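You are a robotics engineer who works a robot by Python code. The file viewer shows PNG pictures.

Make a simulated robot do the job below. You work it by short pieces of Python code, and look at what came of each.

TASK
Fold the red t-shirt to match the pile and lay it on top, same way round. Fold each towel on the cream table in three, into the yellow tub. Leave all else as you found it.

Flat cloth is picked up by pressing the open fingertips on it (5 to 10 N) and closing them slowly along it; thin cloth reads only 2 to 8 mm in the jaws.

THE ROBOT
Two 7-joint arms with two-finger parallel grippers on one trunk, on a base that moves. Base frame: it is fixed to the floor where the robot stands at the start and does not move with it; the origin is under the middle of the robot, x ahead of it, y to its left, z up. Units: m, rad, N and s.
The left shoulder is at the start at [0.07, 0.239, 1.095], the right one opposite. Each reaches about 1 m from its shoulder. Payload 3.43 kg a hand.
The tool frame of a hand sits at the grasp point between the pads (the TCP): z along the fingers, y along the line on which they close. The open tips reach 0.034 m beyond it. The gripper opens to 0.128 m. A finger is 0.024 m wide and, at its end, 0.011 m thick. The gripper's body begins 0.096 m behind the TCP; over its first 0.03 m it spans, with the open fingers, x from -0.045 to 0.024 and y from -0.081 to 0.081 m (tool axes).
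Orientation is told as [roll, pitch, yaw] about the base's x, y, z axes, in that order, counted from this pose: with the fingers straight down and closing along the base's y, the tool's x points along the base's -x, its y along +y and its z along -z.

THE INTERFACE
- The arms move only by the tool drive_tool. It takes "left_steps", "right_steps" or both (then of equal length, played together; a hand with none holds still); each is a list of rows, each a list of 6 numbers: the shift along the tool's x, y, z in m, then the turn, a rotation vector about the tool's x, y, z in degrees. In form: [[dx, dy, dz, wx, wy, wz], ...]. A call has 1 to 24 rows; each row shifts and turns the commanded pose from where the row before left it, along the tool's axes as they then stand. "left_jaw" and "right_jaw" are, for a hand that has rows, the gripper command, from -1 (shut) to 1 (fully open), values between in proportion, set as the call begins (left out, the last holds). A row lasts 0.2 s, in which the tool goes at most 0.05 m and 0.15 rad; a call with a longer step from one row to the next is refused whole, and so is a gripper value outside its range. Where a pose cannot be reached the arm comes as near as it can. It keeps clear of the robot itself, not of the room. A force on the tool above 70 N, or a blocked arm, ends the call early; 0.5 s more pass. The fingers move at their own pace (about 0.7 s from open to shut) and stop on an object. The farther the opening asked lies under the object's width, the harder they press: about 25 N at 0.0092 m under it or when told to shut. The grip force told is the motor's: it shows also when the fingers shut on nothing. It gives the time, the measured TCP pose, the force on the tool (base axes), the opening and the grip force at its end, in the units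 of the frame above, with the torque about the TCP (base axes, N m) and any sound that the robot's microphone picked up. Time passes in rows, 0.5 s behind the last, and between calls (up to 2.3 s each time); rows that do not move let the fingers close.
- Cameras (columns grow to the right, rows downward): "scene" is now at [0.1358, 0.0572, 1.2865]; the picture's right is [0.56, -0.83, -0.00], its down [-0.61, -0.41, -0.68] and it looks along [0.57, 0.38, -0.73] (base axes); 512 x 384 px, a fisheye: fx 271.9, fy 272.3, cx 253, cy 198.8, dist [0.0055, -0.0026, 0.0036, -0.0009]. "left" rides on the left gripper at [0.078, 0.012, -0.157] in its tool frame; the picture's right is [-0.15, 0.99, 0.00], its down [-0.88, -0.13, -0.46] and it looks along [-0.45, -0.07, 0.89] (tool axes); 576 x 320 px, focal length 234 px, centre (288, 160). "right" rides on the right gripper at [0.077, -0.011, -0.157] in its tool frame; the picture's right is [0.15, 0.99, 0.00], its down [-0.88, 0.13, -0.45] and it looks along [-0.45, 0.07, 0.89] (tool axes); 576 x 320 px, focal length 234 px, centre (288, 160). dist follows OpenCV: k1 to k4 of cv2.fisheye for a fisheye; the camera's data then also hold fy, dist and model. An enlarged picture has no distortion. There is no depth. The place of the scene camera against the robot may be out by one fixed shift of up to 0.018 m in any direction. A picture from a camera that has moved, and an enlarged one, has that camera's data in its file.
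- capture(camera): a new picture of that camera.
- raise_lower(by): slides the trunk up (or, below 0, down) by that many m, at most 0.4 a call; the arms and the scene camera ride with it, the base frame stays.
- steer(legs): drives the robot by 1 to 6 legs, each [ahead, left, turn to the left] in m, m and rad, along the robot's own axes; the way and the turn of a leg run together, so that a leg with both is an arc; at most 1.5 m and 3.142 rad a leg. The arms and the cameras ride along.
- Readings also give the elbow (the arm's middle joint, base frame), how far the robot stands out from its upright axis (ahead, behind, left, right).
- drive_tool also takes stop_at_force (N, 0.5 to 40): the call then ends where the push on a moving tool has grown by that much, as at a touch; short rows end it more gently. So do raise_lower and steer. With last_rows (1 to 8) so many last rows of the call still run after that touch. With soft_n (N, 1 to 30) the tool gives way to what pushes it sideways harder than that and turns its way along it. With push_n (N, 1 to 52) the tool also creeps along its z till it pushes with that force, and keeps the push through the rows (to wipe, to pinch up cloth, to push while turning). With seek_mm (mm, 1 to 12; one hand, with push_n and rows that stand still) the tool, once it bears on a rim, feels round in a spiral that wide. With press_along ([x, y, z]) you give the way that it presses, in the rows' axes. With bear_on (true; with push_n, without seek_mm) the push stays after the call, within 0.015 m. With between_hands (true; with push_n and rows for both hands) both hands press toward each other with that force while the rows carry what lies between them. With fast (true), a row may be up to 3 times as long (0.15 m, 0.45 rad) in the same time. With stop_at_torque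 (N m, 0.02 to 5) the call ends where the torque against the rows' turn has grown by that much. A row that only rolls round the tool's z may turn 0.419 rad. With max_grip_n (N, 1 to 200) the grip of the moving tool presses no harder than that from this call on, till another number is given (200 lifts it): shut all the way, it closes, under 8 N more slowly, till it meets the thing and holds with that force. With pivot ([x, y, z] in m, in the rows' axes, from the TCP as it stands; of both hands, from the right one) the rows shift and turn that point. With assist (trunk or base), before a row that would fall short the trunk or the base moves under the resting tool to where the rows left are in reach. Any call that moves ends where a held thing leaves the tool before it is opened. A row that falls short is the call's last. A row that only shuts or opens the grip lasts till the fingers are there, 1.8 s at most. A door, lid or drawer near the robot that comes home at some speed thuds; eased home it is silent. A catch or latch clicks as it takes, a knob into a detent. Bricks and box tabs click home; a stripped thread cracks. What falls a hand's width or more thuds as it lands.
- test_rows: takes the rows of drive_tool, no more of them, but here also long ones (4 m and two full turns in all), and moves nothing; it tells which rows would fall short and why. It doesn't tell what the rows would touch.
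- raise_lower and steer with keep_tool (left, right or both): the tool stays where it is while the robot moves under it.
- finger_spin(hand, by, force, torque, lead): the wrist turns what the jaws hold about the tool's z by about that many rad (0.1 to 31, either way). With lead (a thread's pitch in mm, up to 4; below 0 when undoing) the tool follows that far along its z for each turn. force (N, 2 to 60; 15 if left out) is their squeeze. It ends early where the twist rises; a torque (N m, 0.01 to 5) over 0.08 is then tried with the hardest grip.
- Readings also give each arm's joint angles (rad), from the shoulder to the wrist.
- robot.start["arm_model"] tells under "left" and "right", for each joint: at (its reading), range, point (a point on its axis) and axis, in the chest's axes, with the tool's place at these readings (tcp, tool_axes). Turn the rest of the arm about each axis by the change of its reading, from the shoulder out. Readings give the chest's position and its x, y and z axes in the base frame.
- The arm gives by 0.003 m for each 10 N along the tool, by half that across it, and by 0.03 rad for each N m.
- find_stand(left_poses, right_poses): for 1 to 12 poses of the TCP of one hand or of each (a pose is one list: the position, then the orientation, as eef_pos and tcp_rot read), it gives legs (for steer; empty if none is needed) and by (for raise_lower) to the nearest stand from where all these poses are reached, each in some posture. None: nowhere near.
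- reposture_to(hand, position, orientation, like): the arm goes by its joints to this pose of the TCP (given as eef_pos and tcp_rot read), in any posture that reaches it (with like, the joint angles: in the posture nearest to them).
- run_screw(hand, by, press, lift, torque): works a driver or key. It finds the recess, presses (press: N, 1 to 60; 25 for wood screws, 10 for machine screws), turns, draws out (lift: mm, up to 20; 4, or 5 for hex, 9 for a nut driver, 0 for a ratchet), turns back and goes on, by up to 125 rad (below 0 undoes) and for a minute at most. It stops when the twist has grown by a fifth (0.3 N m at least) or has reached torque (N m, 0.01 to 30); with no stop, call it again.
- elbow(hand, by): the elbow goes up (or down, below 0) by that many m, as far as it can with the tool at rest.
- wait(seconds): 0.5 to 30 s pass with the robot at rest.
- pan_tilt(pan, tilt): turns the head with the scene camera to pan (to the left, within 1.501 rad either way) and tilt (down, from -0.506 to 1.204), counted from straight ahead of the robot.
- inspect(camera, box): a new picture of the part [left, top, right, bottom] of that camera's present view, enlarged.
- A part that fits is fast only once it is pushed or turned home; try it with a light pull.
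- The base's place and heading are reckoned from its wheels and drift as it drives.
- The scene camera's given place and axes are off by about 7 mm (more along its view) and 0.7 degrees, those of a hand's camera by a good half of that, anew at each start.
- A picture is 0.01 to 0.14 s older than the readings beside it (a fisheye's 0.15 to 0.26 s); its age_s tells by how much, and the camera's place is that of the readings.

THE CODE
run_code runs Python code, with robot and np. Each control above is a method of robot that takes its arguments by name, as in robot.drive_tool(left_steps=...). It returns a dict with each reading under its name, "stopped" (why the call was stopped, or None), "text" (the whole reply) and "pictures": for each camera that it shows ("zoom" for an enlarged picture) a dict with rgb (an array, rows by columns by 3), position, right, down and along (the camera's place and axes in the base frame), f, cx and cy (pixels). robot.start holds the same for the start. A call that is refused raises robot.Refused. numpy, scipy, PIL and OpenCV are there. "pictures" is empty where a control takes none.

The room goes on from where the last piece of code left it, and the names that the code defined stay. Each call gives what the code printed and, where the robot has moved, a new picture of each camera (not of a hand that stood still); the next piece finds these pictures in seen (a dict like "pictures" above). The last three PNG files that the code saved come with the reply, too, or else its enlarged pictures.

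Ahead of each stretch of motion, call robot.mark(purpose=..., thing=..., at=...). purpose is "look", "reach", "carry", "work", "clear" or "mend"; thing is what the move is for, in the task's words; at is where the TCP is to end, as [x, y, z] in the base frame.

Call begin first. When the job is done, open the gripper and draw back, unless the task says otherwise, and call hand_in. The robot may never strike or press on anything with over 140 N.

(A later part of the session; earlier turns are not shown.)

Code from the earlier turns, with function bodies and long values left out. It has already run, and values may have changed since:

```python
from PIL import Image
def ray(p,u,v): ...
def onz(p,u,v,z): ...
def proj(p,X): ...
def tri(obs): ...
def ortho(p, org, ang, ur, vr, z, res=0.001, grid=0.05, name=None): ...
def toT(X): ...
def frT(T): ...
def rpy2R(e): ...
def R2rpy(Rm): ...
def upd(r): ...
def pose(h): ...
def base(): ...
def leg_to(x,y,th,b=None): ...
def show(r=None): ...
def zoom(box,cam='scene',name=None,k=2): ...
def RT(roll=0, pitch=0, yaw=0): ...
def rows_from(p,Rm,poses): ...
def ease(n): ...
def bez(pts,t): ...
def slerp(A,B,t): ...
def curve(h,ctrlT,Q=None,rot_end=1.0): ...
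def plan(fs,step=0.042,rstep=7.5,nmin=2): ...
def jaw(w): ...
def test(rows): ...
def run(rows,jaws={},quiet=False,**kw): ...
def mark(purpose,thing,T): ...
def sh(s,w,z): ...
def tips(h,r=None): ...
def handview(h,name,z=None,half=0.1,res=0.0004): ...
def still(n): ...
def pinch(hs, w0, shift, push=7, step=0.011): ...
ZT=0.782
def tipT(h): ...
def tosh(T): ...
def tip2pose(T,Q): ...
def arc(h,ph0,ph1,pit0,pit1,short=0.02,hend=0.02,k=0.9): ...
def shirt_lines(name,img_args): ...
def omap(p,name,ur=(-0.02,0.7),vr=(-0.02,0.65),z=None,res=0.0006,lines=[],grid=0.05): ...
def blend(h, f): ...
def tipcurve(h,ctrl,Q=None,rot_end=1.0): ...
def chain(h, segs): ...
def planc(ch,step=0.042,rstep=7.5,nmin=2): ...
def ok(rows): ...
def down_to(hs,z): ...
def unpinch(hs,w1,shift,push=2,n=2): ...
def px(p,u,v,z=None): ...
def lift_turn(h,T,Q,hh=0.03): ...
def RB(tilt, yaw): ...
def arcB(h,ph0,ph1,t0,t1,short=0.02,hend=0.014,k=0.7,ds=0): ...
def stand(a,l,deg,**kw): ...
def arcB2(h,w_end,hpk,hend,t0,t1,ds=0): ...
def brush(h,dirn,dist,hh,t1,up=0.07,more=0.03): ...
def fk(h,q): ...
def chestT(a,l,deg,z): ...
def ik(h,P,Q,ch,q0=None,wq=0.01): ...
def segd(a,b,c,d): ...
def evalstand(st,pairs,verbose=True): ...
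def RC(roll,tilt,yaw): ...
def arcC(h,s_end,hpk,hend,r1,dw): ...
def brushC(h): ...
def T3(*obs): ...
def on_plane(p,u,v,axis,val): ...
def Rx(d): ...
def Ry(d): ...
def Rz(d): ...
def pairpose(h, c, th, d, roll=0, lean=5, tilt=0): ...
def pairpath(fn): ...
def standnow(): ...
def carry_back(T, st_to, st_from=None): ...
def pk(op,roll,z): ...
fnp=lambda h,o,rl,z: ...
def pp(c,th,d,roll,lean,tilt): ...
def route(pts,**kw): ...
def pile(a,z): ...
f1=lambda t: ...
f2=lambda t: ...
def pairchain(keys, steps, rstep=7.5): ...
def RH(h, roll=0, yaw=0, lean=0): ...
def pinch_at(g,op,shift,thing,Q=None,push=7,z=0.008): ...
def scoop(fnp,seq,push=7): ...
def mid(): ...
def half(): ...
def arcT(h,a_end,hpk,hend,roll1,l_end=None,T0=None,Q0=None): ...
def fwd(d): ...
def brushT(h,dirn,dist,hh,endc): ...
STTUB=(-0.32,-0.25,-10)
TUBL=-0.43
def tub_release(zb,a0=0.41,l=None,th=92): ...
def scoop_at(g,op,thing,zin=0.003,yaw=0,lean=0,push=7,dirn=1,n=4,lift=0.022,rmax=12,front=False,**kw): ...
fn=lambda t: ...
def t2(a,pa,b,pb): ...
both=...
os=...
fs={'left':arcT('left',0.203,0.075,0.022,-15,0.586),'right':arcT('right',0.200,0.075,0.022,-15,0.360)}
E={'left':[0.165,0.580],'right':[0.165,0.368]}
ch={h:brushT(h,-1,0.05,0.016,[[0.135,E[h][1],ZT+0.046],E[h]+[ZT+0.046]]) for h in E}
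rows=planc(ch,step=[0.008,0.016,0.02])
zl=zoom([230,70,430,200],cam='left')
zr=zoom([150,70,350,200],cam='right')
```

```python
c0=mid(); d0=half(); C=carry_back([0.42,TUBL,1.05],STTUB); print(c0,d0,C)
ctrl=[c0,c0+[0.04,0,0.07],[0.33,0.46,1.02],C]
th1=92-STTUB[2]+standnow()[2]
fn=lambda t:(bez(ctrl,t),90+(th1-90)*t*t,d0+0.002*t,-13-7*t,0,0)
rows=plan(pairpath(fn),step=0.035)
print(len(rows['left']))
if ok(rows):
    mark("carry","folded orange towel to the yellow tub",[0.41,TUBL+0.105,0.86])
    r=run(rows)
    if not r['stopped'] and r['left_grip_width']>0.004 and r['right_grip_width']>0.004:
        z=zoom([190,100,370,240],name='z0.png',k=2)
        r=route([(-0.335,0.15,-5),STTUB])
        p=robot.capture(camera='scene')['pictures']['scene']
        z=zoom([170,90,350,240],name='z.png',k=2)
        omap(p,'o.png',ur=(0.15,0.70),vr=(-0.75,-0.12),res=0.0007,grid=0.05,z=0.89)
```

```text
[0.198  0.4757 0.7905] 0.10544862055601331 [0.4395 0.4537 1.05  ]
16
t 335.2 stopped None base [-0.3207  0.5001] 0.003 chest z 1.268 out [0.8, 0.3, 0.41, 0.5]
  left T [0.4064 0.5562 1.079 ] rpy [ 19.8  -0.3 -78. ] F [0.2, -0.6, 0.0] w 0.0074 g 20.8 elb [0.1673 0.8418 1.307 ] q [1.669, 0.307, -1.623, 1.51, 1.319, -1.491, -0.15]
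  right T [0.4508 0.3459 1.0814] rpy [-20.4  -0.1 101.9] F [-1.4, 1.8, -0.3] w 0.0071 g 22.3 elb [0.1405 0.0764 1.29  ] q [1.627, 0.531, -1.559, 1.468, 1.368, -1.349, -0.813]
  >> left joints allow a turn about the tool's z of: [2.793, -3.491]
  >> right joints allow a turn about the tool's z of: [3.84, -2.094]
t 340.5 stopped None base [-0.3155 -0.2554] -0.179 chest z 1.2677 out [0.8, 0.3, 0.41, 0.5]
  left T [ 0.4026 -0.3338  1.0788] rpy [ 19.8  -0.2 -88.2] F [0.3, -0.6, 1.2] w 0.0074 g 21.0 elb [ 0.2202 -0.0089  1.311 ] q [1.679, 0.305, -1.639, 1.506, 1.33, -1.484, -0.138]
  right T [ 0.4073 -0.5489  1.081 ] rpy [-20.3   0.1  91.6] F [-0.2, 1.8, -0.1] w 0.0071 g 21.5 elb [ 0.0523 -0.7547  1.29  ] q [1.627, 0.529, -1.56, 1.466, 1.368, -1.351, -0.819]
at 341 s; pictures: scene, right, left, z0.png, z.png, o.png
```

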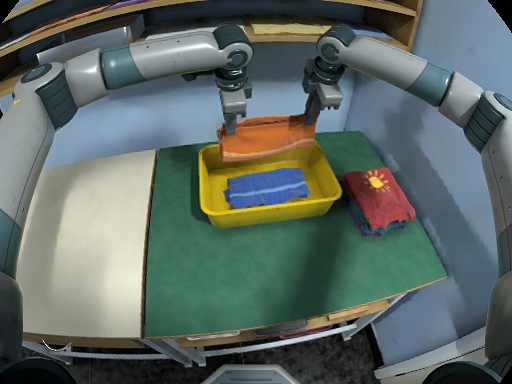

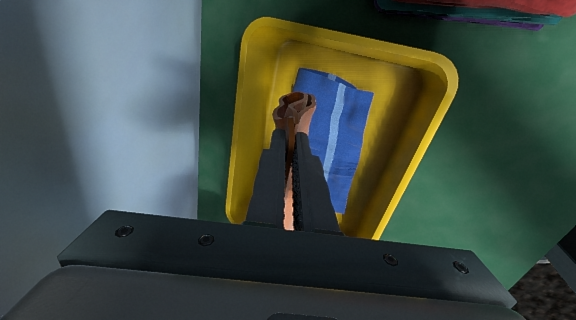

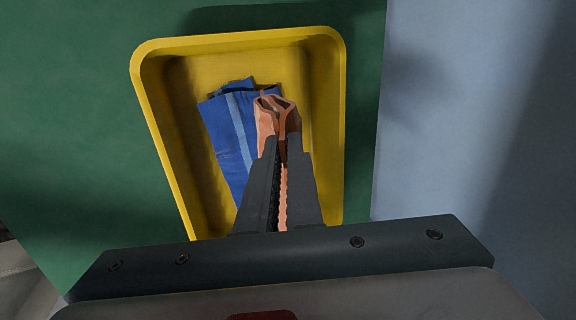

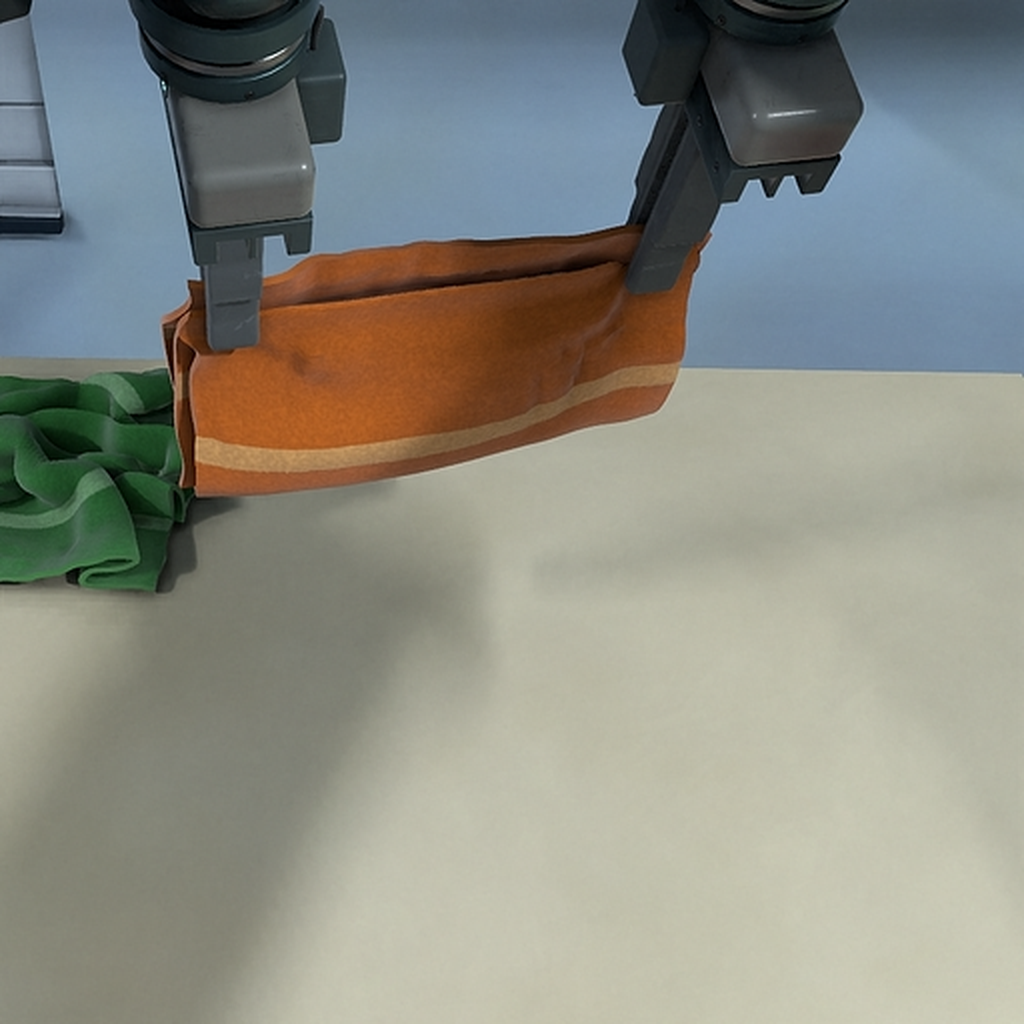

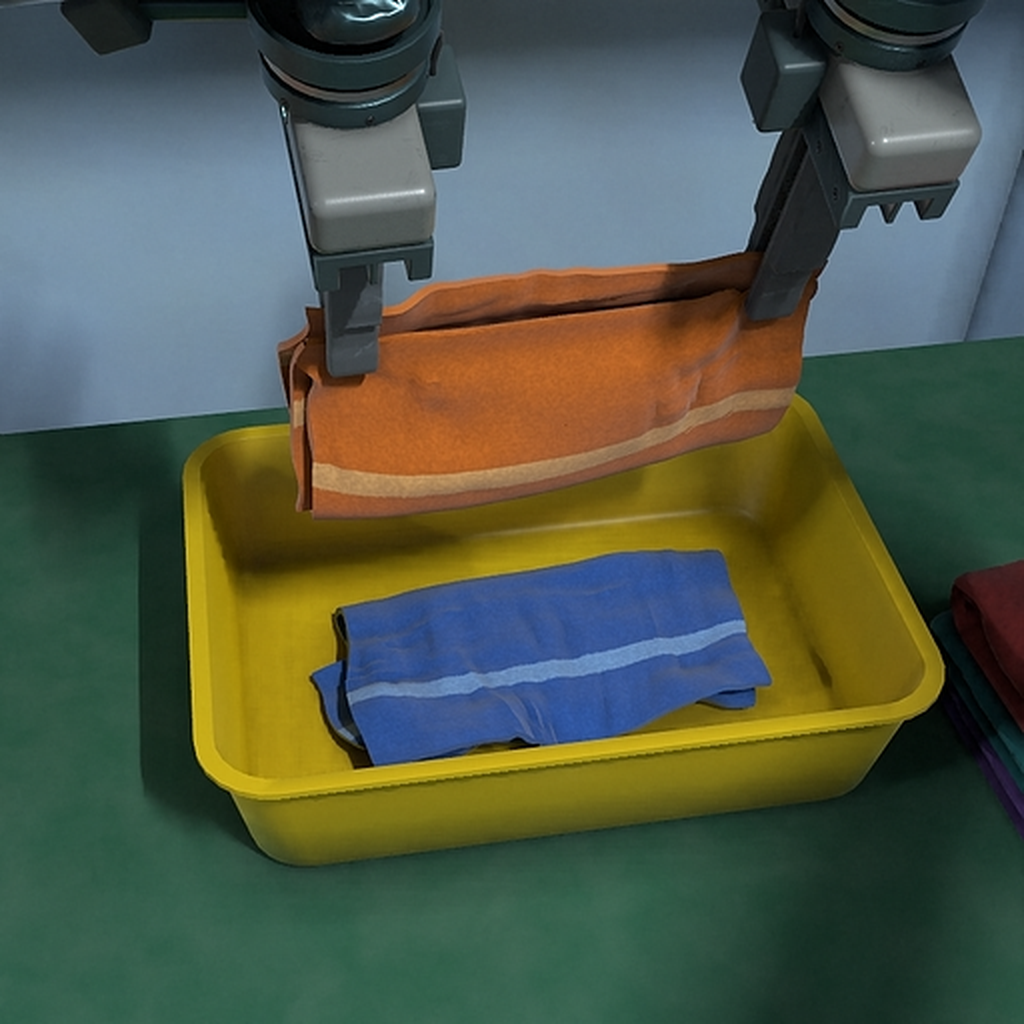

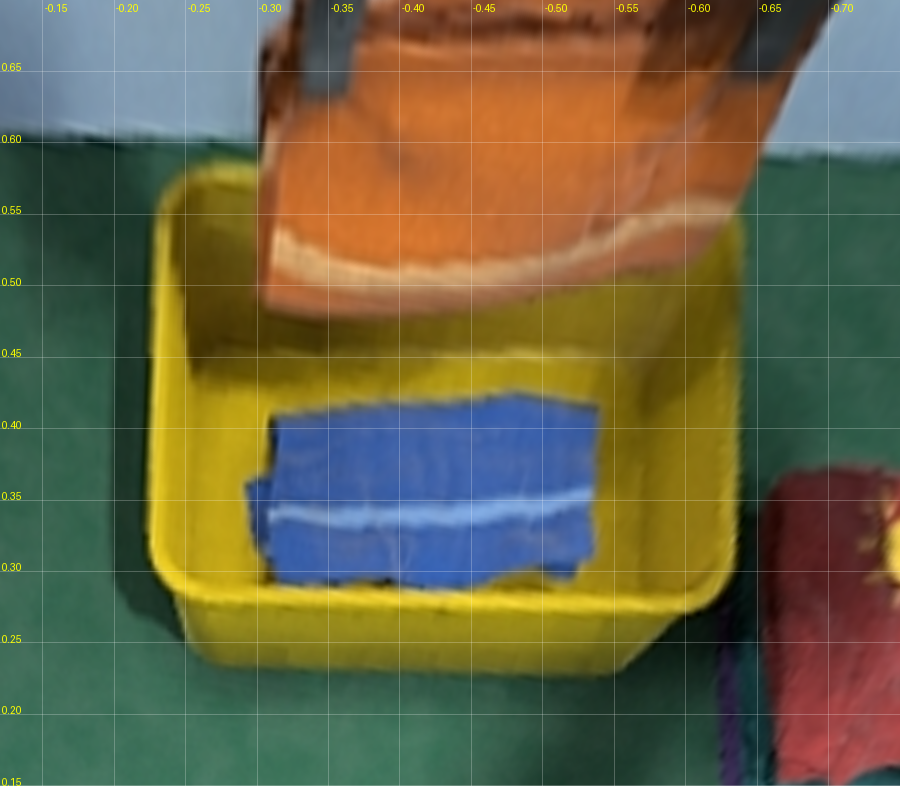

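```python
pl,pr=both((0.26,0.62),(-0.50,-0.20),(-0.66,-0.36),z=0.798,res=0.0006)
for f in('/tmp/ol.png','/tmp/or.png'): os.remove(f)
omap(z,'o.png',ur=(0.26,0.62),vr=(-0.66,-0.20),res=0.0005,grid=0.02,z=0.798)
zl=zoom([220,70,340,170],cam='left'); zr=zoom([240,70,360,170],cam='right')
Image.fromarray(np.vstack([zl['rgb'],zr['rgb']])).resize((1152,1280),Image.LANCZOS).save('zz.png')
print(mid(),half(),tipT('left'),tipT('right'))
```

```text
[ 0.4166 -0.4411  1.048 ] 0.10760956010006377 [ 0.4142 -0.3335  1.0468] [ 0.4191 -0.5487  1.0491]
at 342 s; pictures: c.png, o.png, zz.png
```

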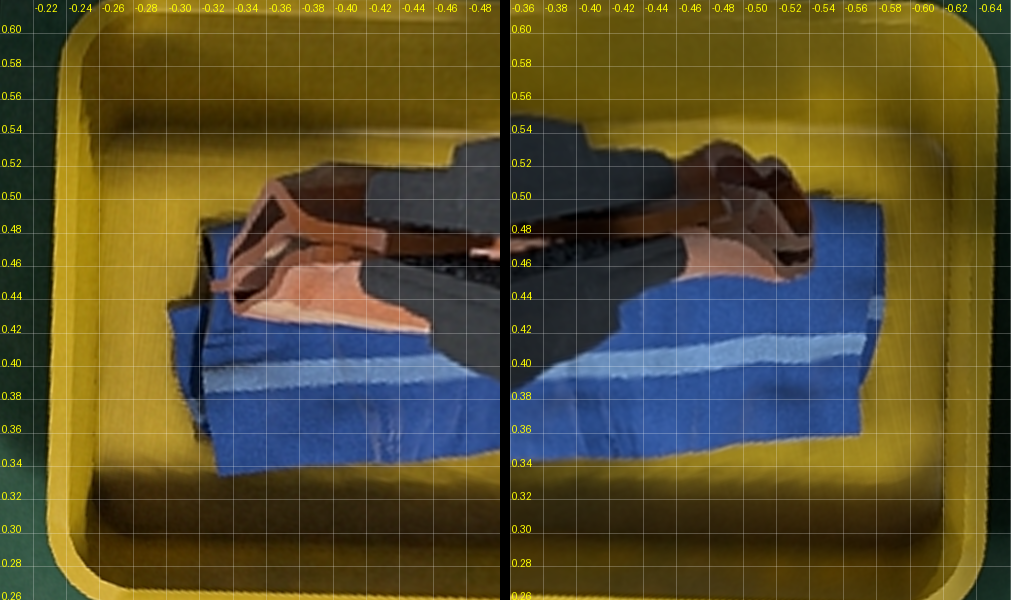

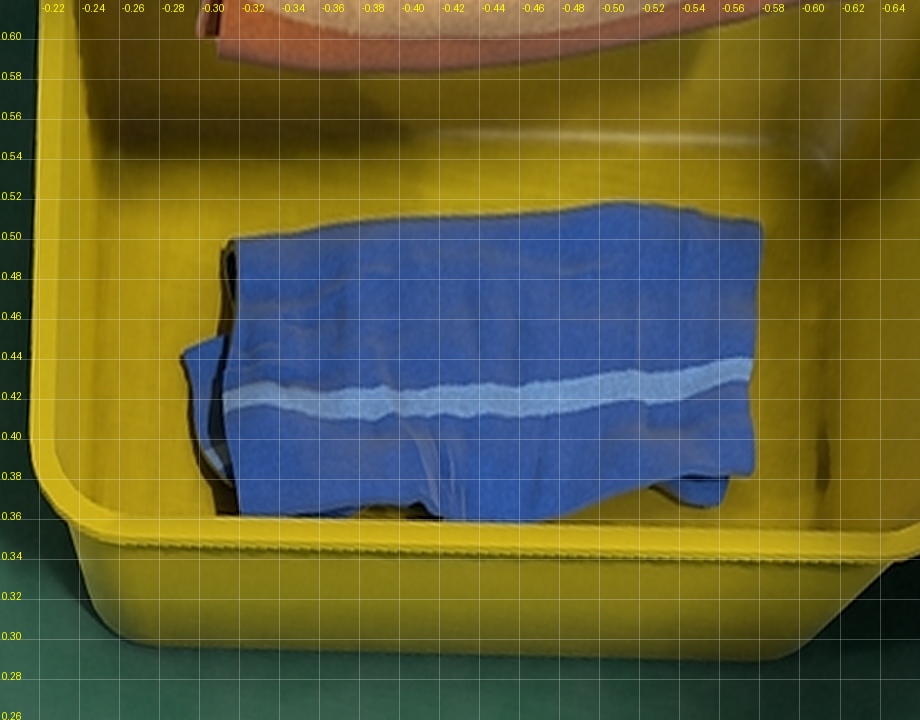

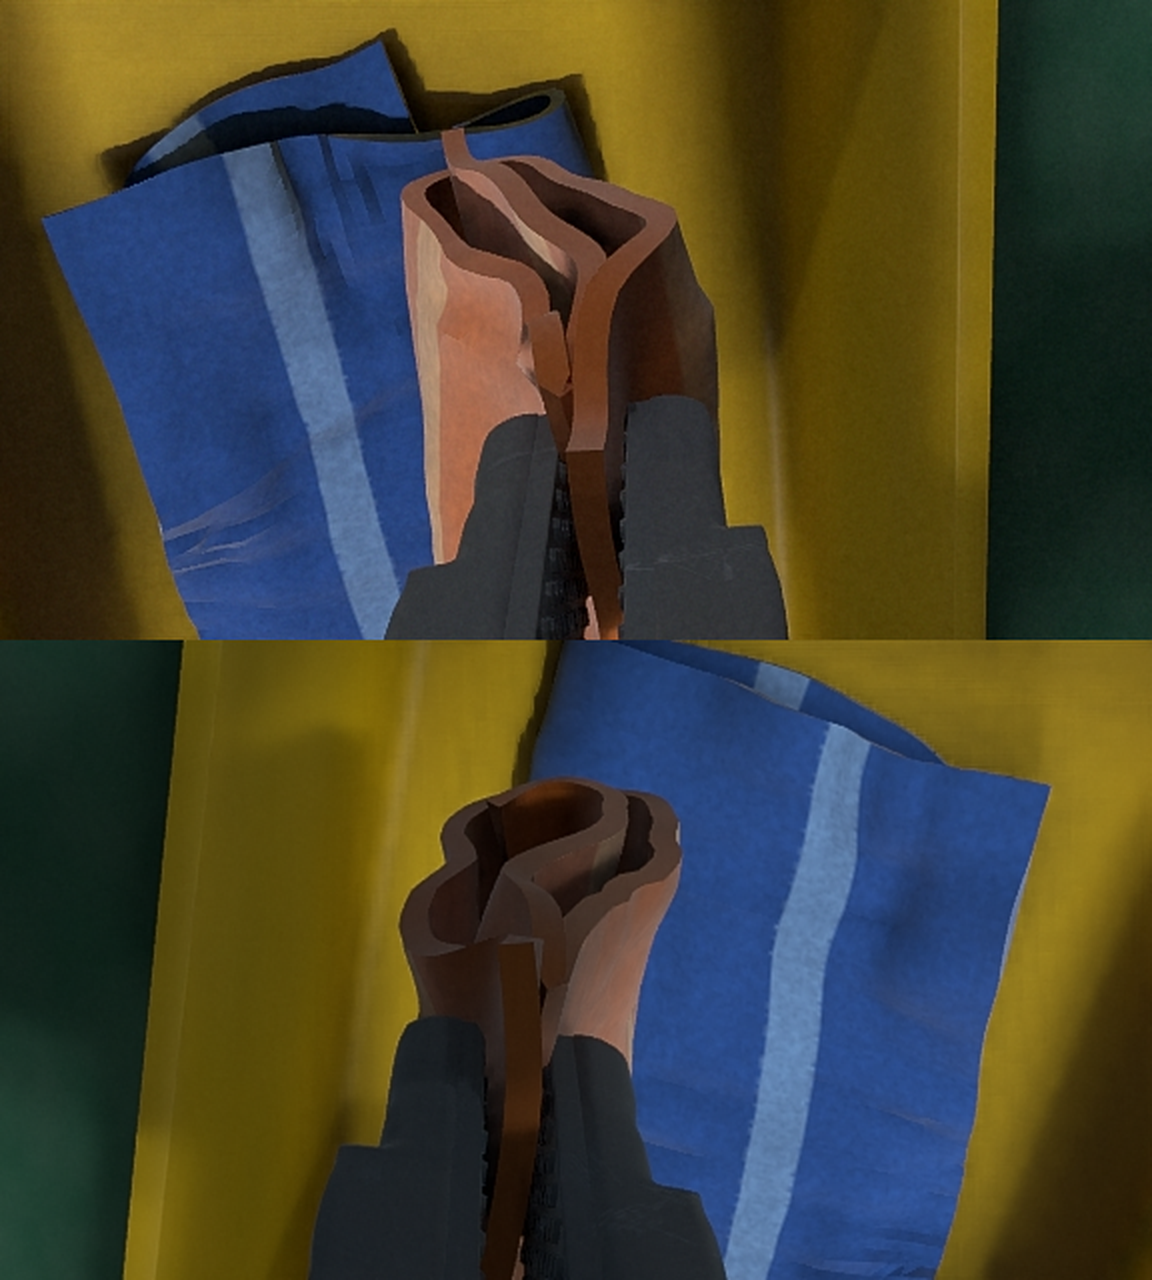

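```python
TUBL=-0.448
d0=half()
keys=[(mid(),91.3,d0,-20,0,0),
      ([[0.488,TUBL,1.03],[0.511,TUBL,0.96],[0.497,TUBL,0.915]],93,d0,-28,0,0),
      ([[0.462,TUBL,0.866],[0.395,TUBL,0.823]],93,d0,-15,0,0)]
rows=pairchain(keys,[0.028,0.02])
print(len(rows['left']))
if ok(rows):
    mark("carry","folded orange towel into the yellow tub",[0.381,TUBL+d0,0.856])
    r=run(rows)
    z=zoom([185,120,355,240],name='z.png',k=2)
    pl,pr=both((0.26,0.58),(-0.50,-0.24),(-0.64,-0.38),z=0.812,res=0.0005)
    for f in('/tmp/ol.png','/tmp/or.png'): os.remove(f)
    zl=zoom([230,60,430,190],cam='left'); zr=zoom([150,60,350,190],cam='right')
    Image.fromarray(np.vstack([zl['rgb'],zr['rgb']])).resize((1152,1280),Image.LANCZOS).save('zz.png')
```

```text
17
t 345.8 stopped None base [-0.3155 -0.2554] -0.177 chest z 1.2679 out [0.8, 0.3, 0.39, 0.49]
  left T [ 0.3808 -0.3405  0.8556] rpy [ 15.2  -0.1 -86.9] F [0.5, -0.3, 0.6] w 0.0074 g 20.3 elb [ 0.2131 -0.0328  1.1799] q [1.377, 0.244, -1.763, 1.382, 1.145, -1.269, -0.079]
  right T [ 0.392  -0.555   0.8564] rpy [-15.5  -0.1  93.2] F [0.2, 1.6, 0.2] w 0.0068 g 20.9 elb [ 0.0514 -0.7385  1.173 ] q [1.333, 0.487, -1.656, 1.326, 1.23, -1.114, -0.878]
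  >> left joints allow a turn about the tool's z of: [2.967, -4.014]
  >> right joints allow a turn about the tool's z of: [4.887, -2.094]
at 346 s; pictures: scene, right, left, z.png, c.png, zz.png
```

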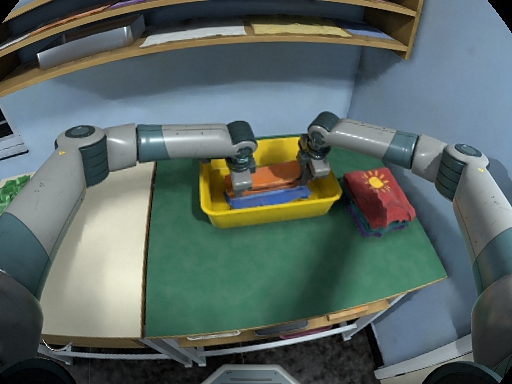

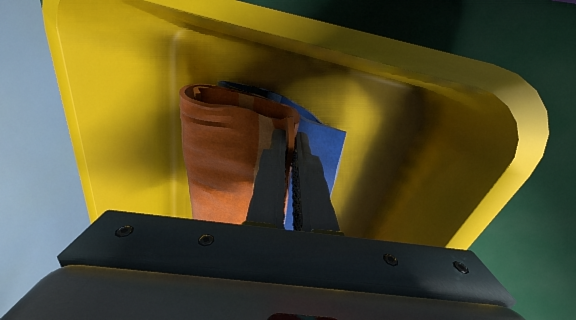

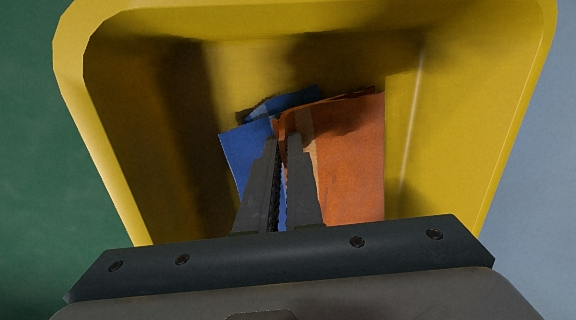

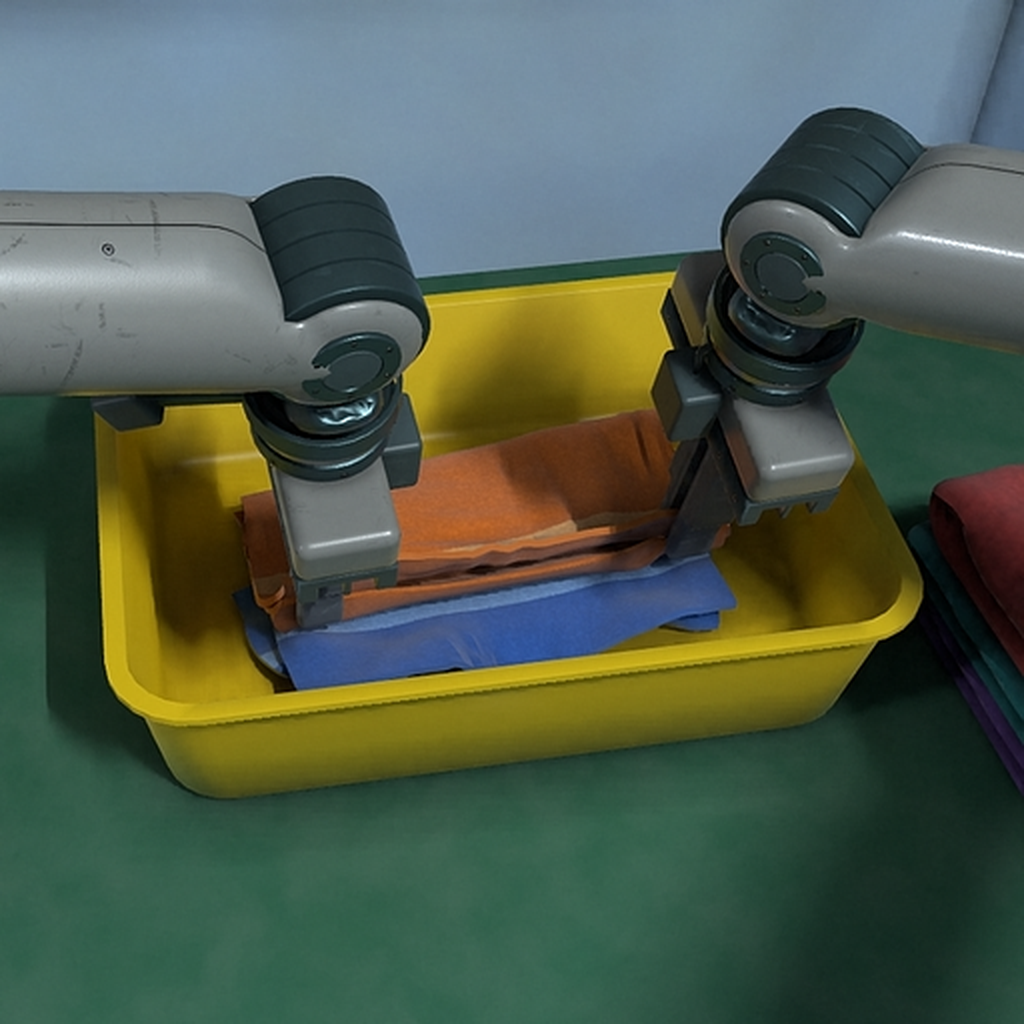

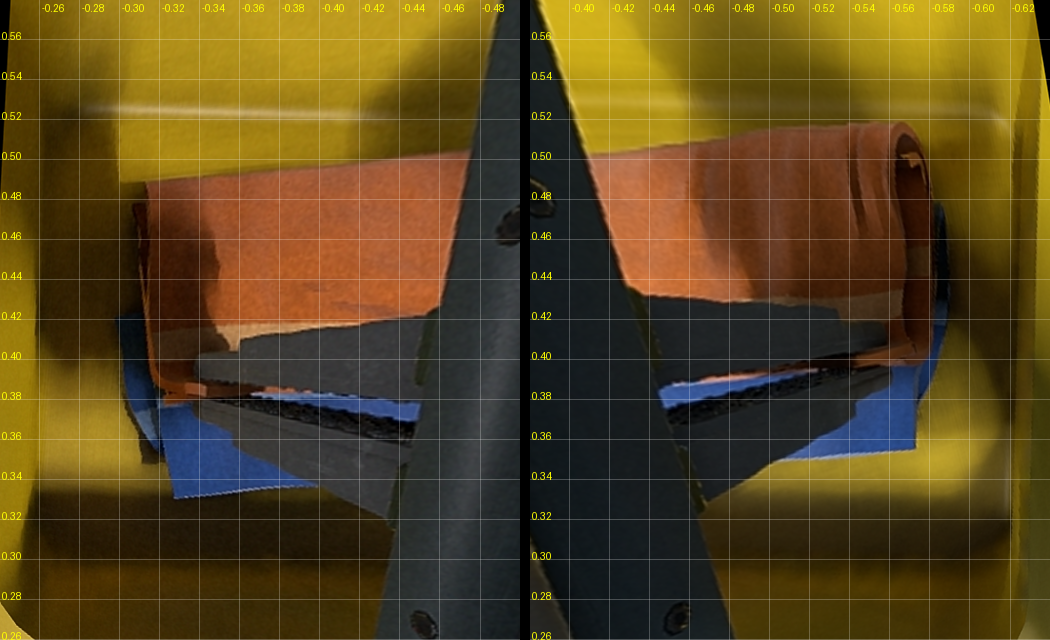

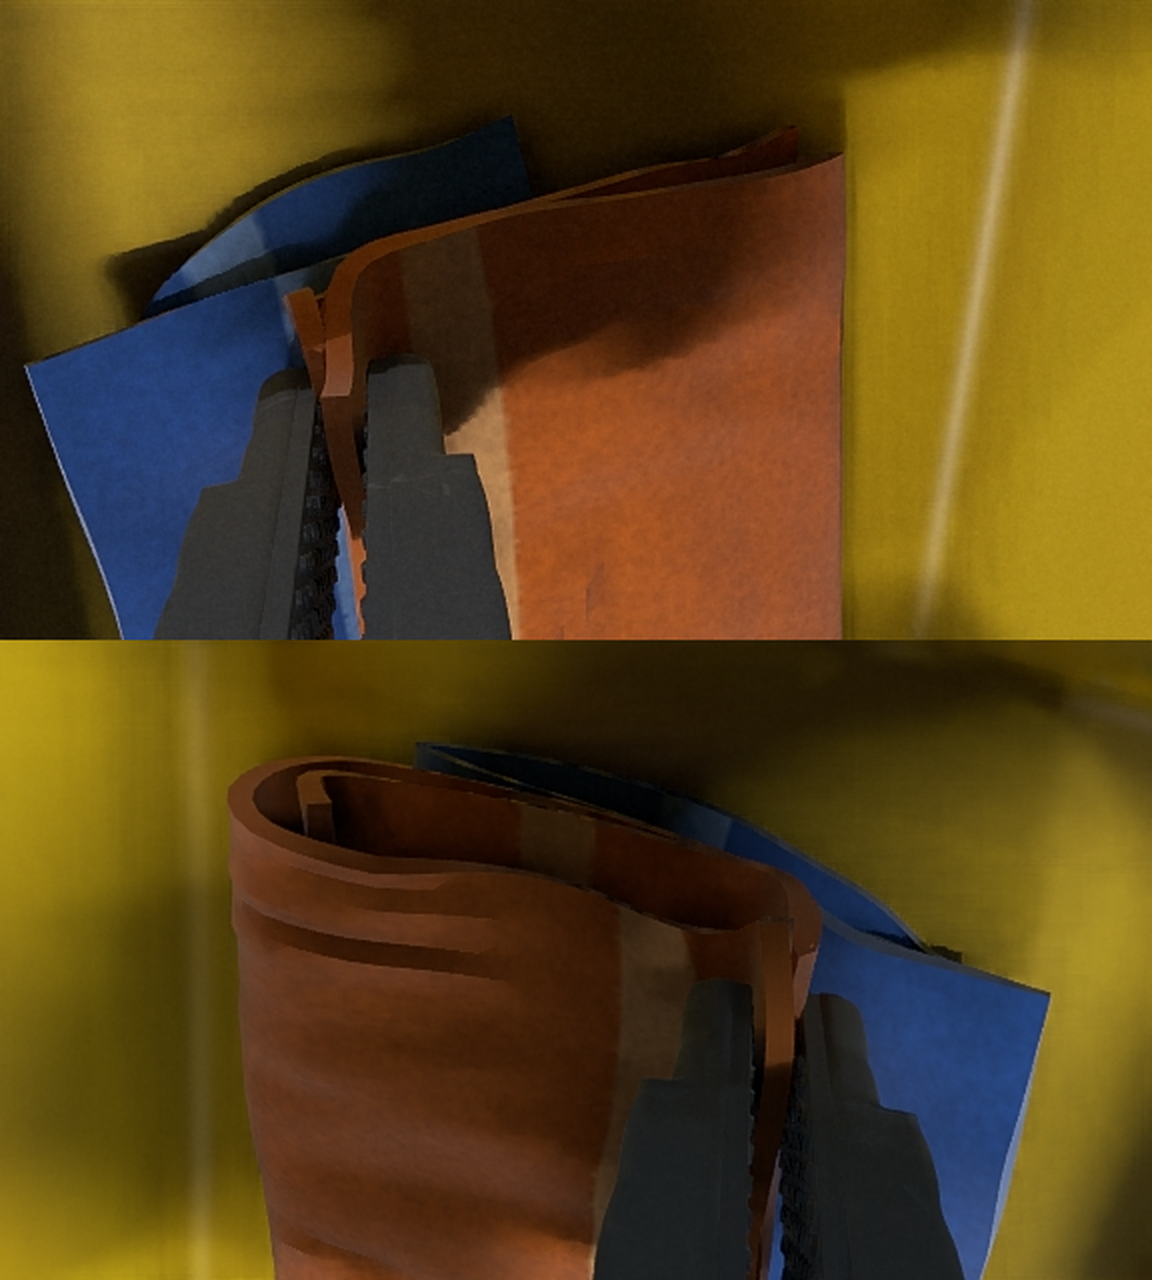

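```python
rows=tub_release(0.822,a0=0.399,th=93)
print(len(rows['left']))
if ok(rows):
    mark("clear","orange towel in the yellow tub",[0.345,TUBL+0.117,0.984])
    r=run(rows,{'left':0.032,'right':0.032})
    z=zoom([185,120,355,240],name='z.png',k=2)
    pl,pr=both((0.26,0.58),(-0.50,-0.24),(-0.64,-0.38),z=0.815,res=0.0005)
    for f in('/tmp/ol.png','/tmp/or.png'): os.remove(f)
    zl=zoom([240,40,440,170],cam='left'); zr=zoom([140,40,340,170],cam='right')
    Image.fromarray(np.vstack([zl['rgb'],zr['rgb']])).resize((1152,1280),Image.LANCZOS).save('zz.png')
```

```text
11
t 348.7 stopped None base [-0.3155 -0.2554] -0.177 chest z 1.2668 out [0.79, 0.3, 0.4, 0.48]
  left T [ 0.3431 -0.3307  0.9841] rpy [ -0.2   0.1 -87. ] F [-0.8, -0.2, -0.1] w 0.0322 g 0.0 elb [ 0.2221 -0.0127  1.246 ] q [1.522, 0.297, -1.611, 1.431, 1.531, -1.51, -0.201]
  right T [ 0.3563 -0.5649  0.984 ] rpy [ 0.5  0.2 92.6] F [-0.2, 0.2, -0.6] w 0.0319 g 0.1 elb [ 0.0641 -0.7386  1.247 ] q [1.522, 0.482, -1.602, 1.306, 1.539, -1.513, -0.97]
  >> left joints allow a turn about the tool's z of: [2.793, -3.142]
  >> right joints allow a turn about the tool's z of: [4.014, -1.92]
at 349 s; pictures: scene, right, left, z.png, c.png, zz.png
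```

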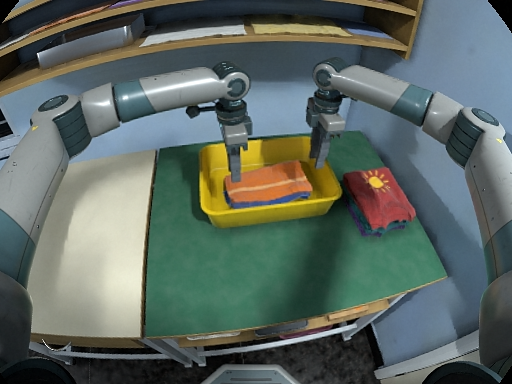

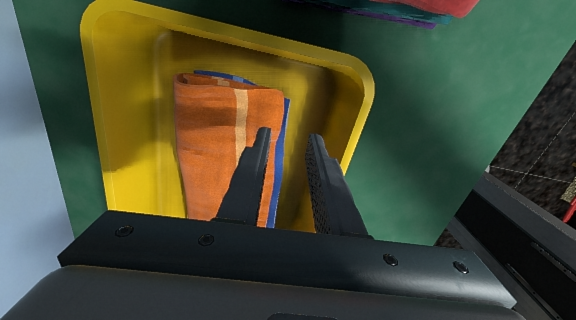

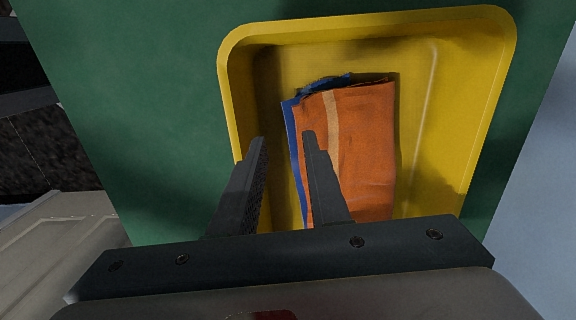

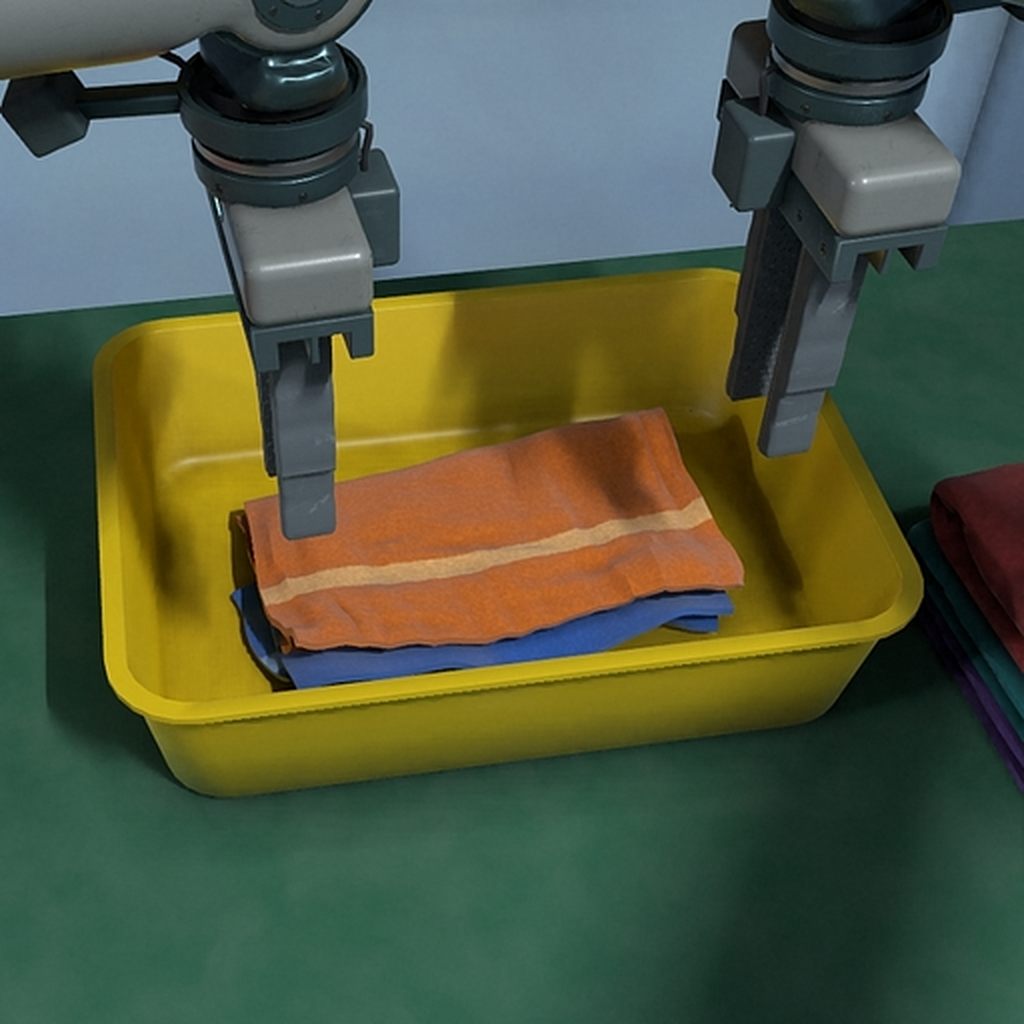

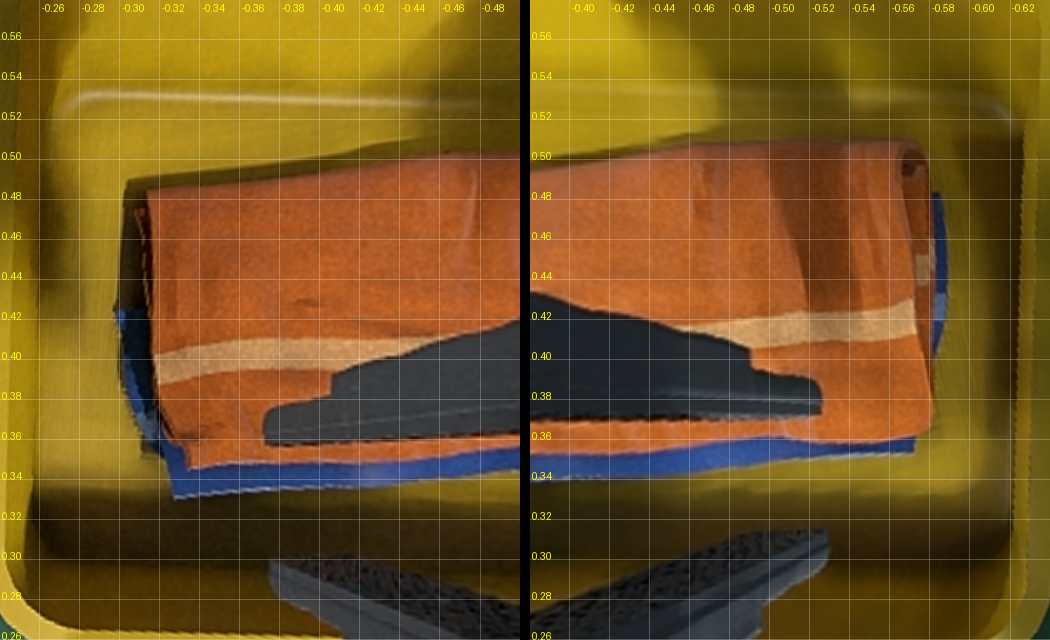

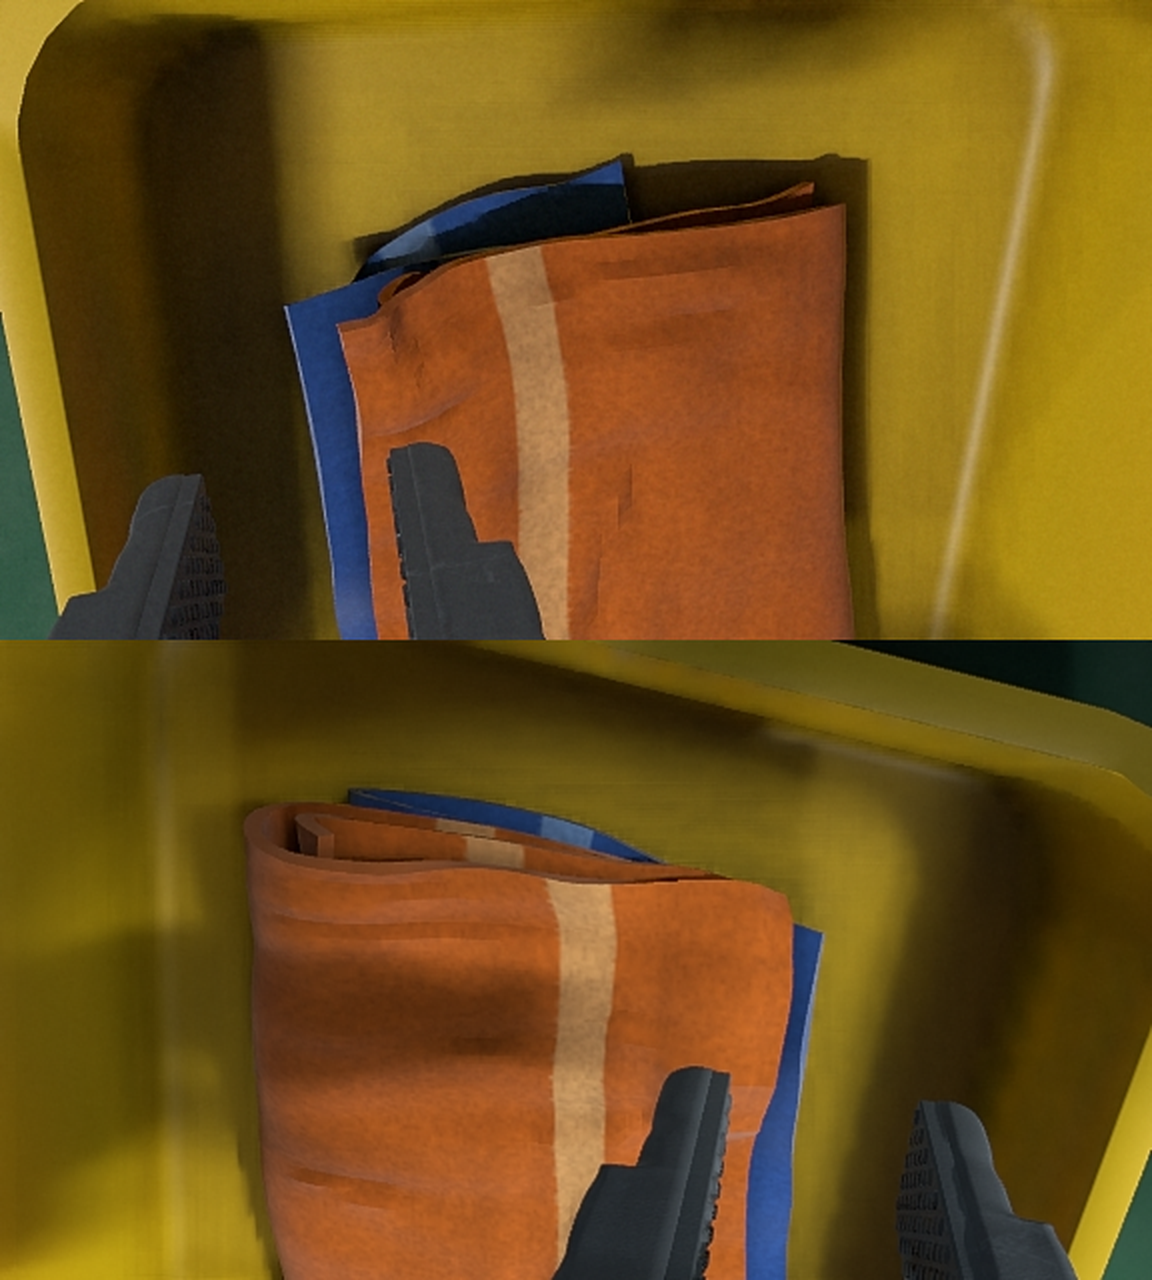

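```python
mark("reach","green towel",[0.355,0.762,0.984])
r=route([(-0.335,0.15,-5),(-0.318,0.55,0),(-0.310,0.715,0)])
p=robot.capture(camera='scene')['pictures']['scene']
Image.fromarray(p['rgb']).resize((1024,768),Image.LANCZOS).save('s.png')
pl,pr=both((0.36,0.78),(0.56,0.88),(0.52,0.84),z=ZT+0.003,res=0.0006)
for f in('/tmp/ol.png','/tmp/or.png'): os.remove(f)
omap(p,'o.png',ur=(-0.03,0.78),vr=(0.40,1.0),res=0.0008)
```

```text
t 354.8 stopped None base [-0.311   0.7173] -0.011 chest z 1.2668 out [0.79, 0.3, 0.4, 0.48]
  left T [0.3578 0.753  0.9842] rpy [ -0.2   0.1 -77.2] F [-0.2, -0.3, 0.3] w 0.0322 g 0.1 elb [0.1849 1.045  1.246 ] q [1.522, 0.297, -1.611, 1.429, 1.531, -1.51, -0.201]
  right T [0.41   0.5248 0.9843] rpy [  0.5   0.3 102.3] F [-0.2, -0.1, -0.2] w 0.0319 g 0.1 elb [0.1517 0.304  1.247 ] q [1.522, 0.48, -1.602, 1.307, 1.539, -1.513, -0.97]
at 355 s; pictures: scene, right, left, s.png, c.png, o.png
```

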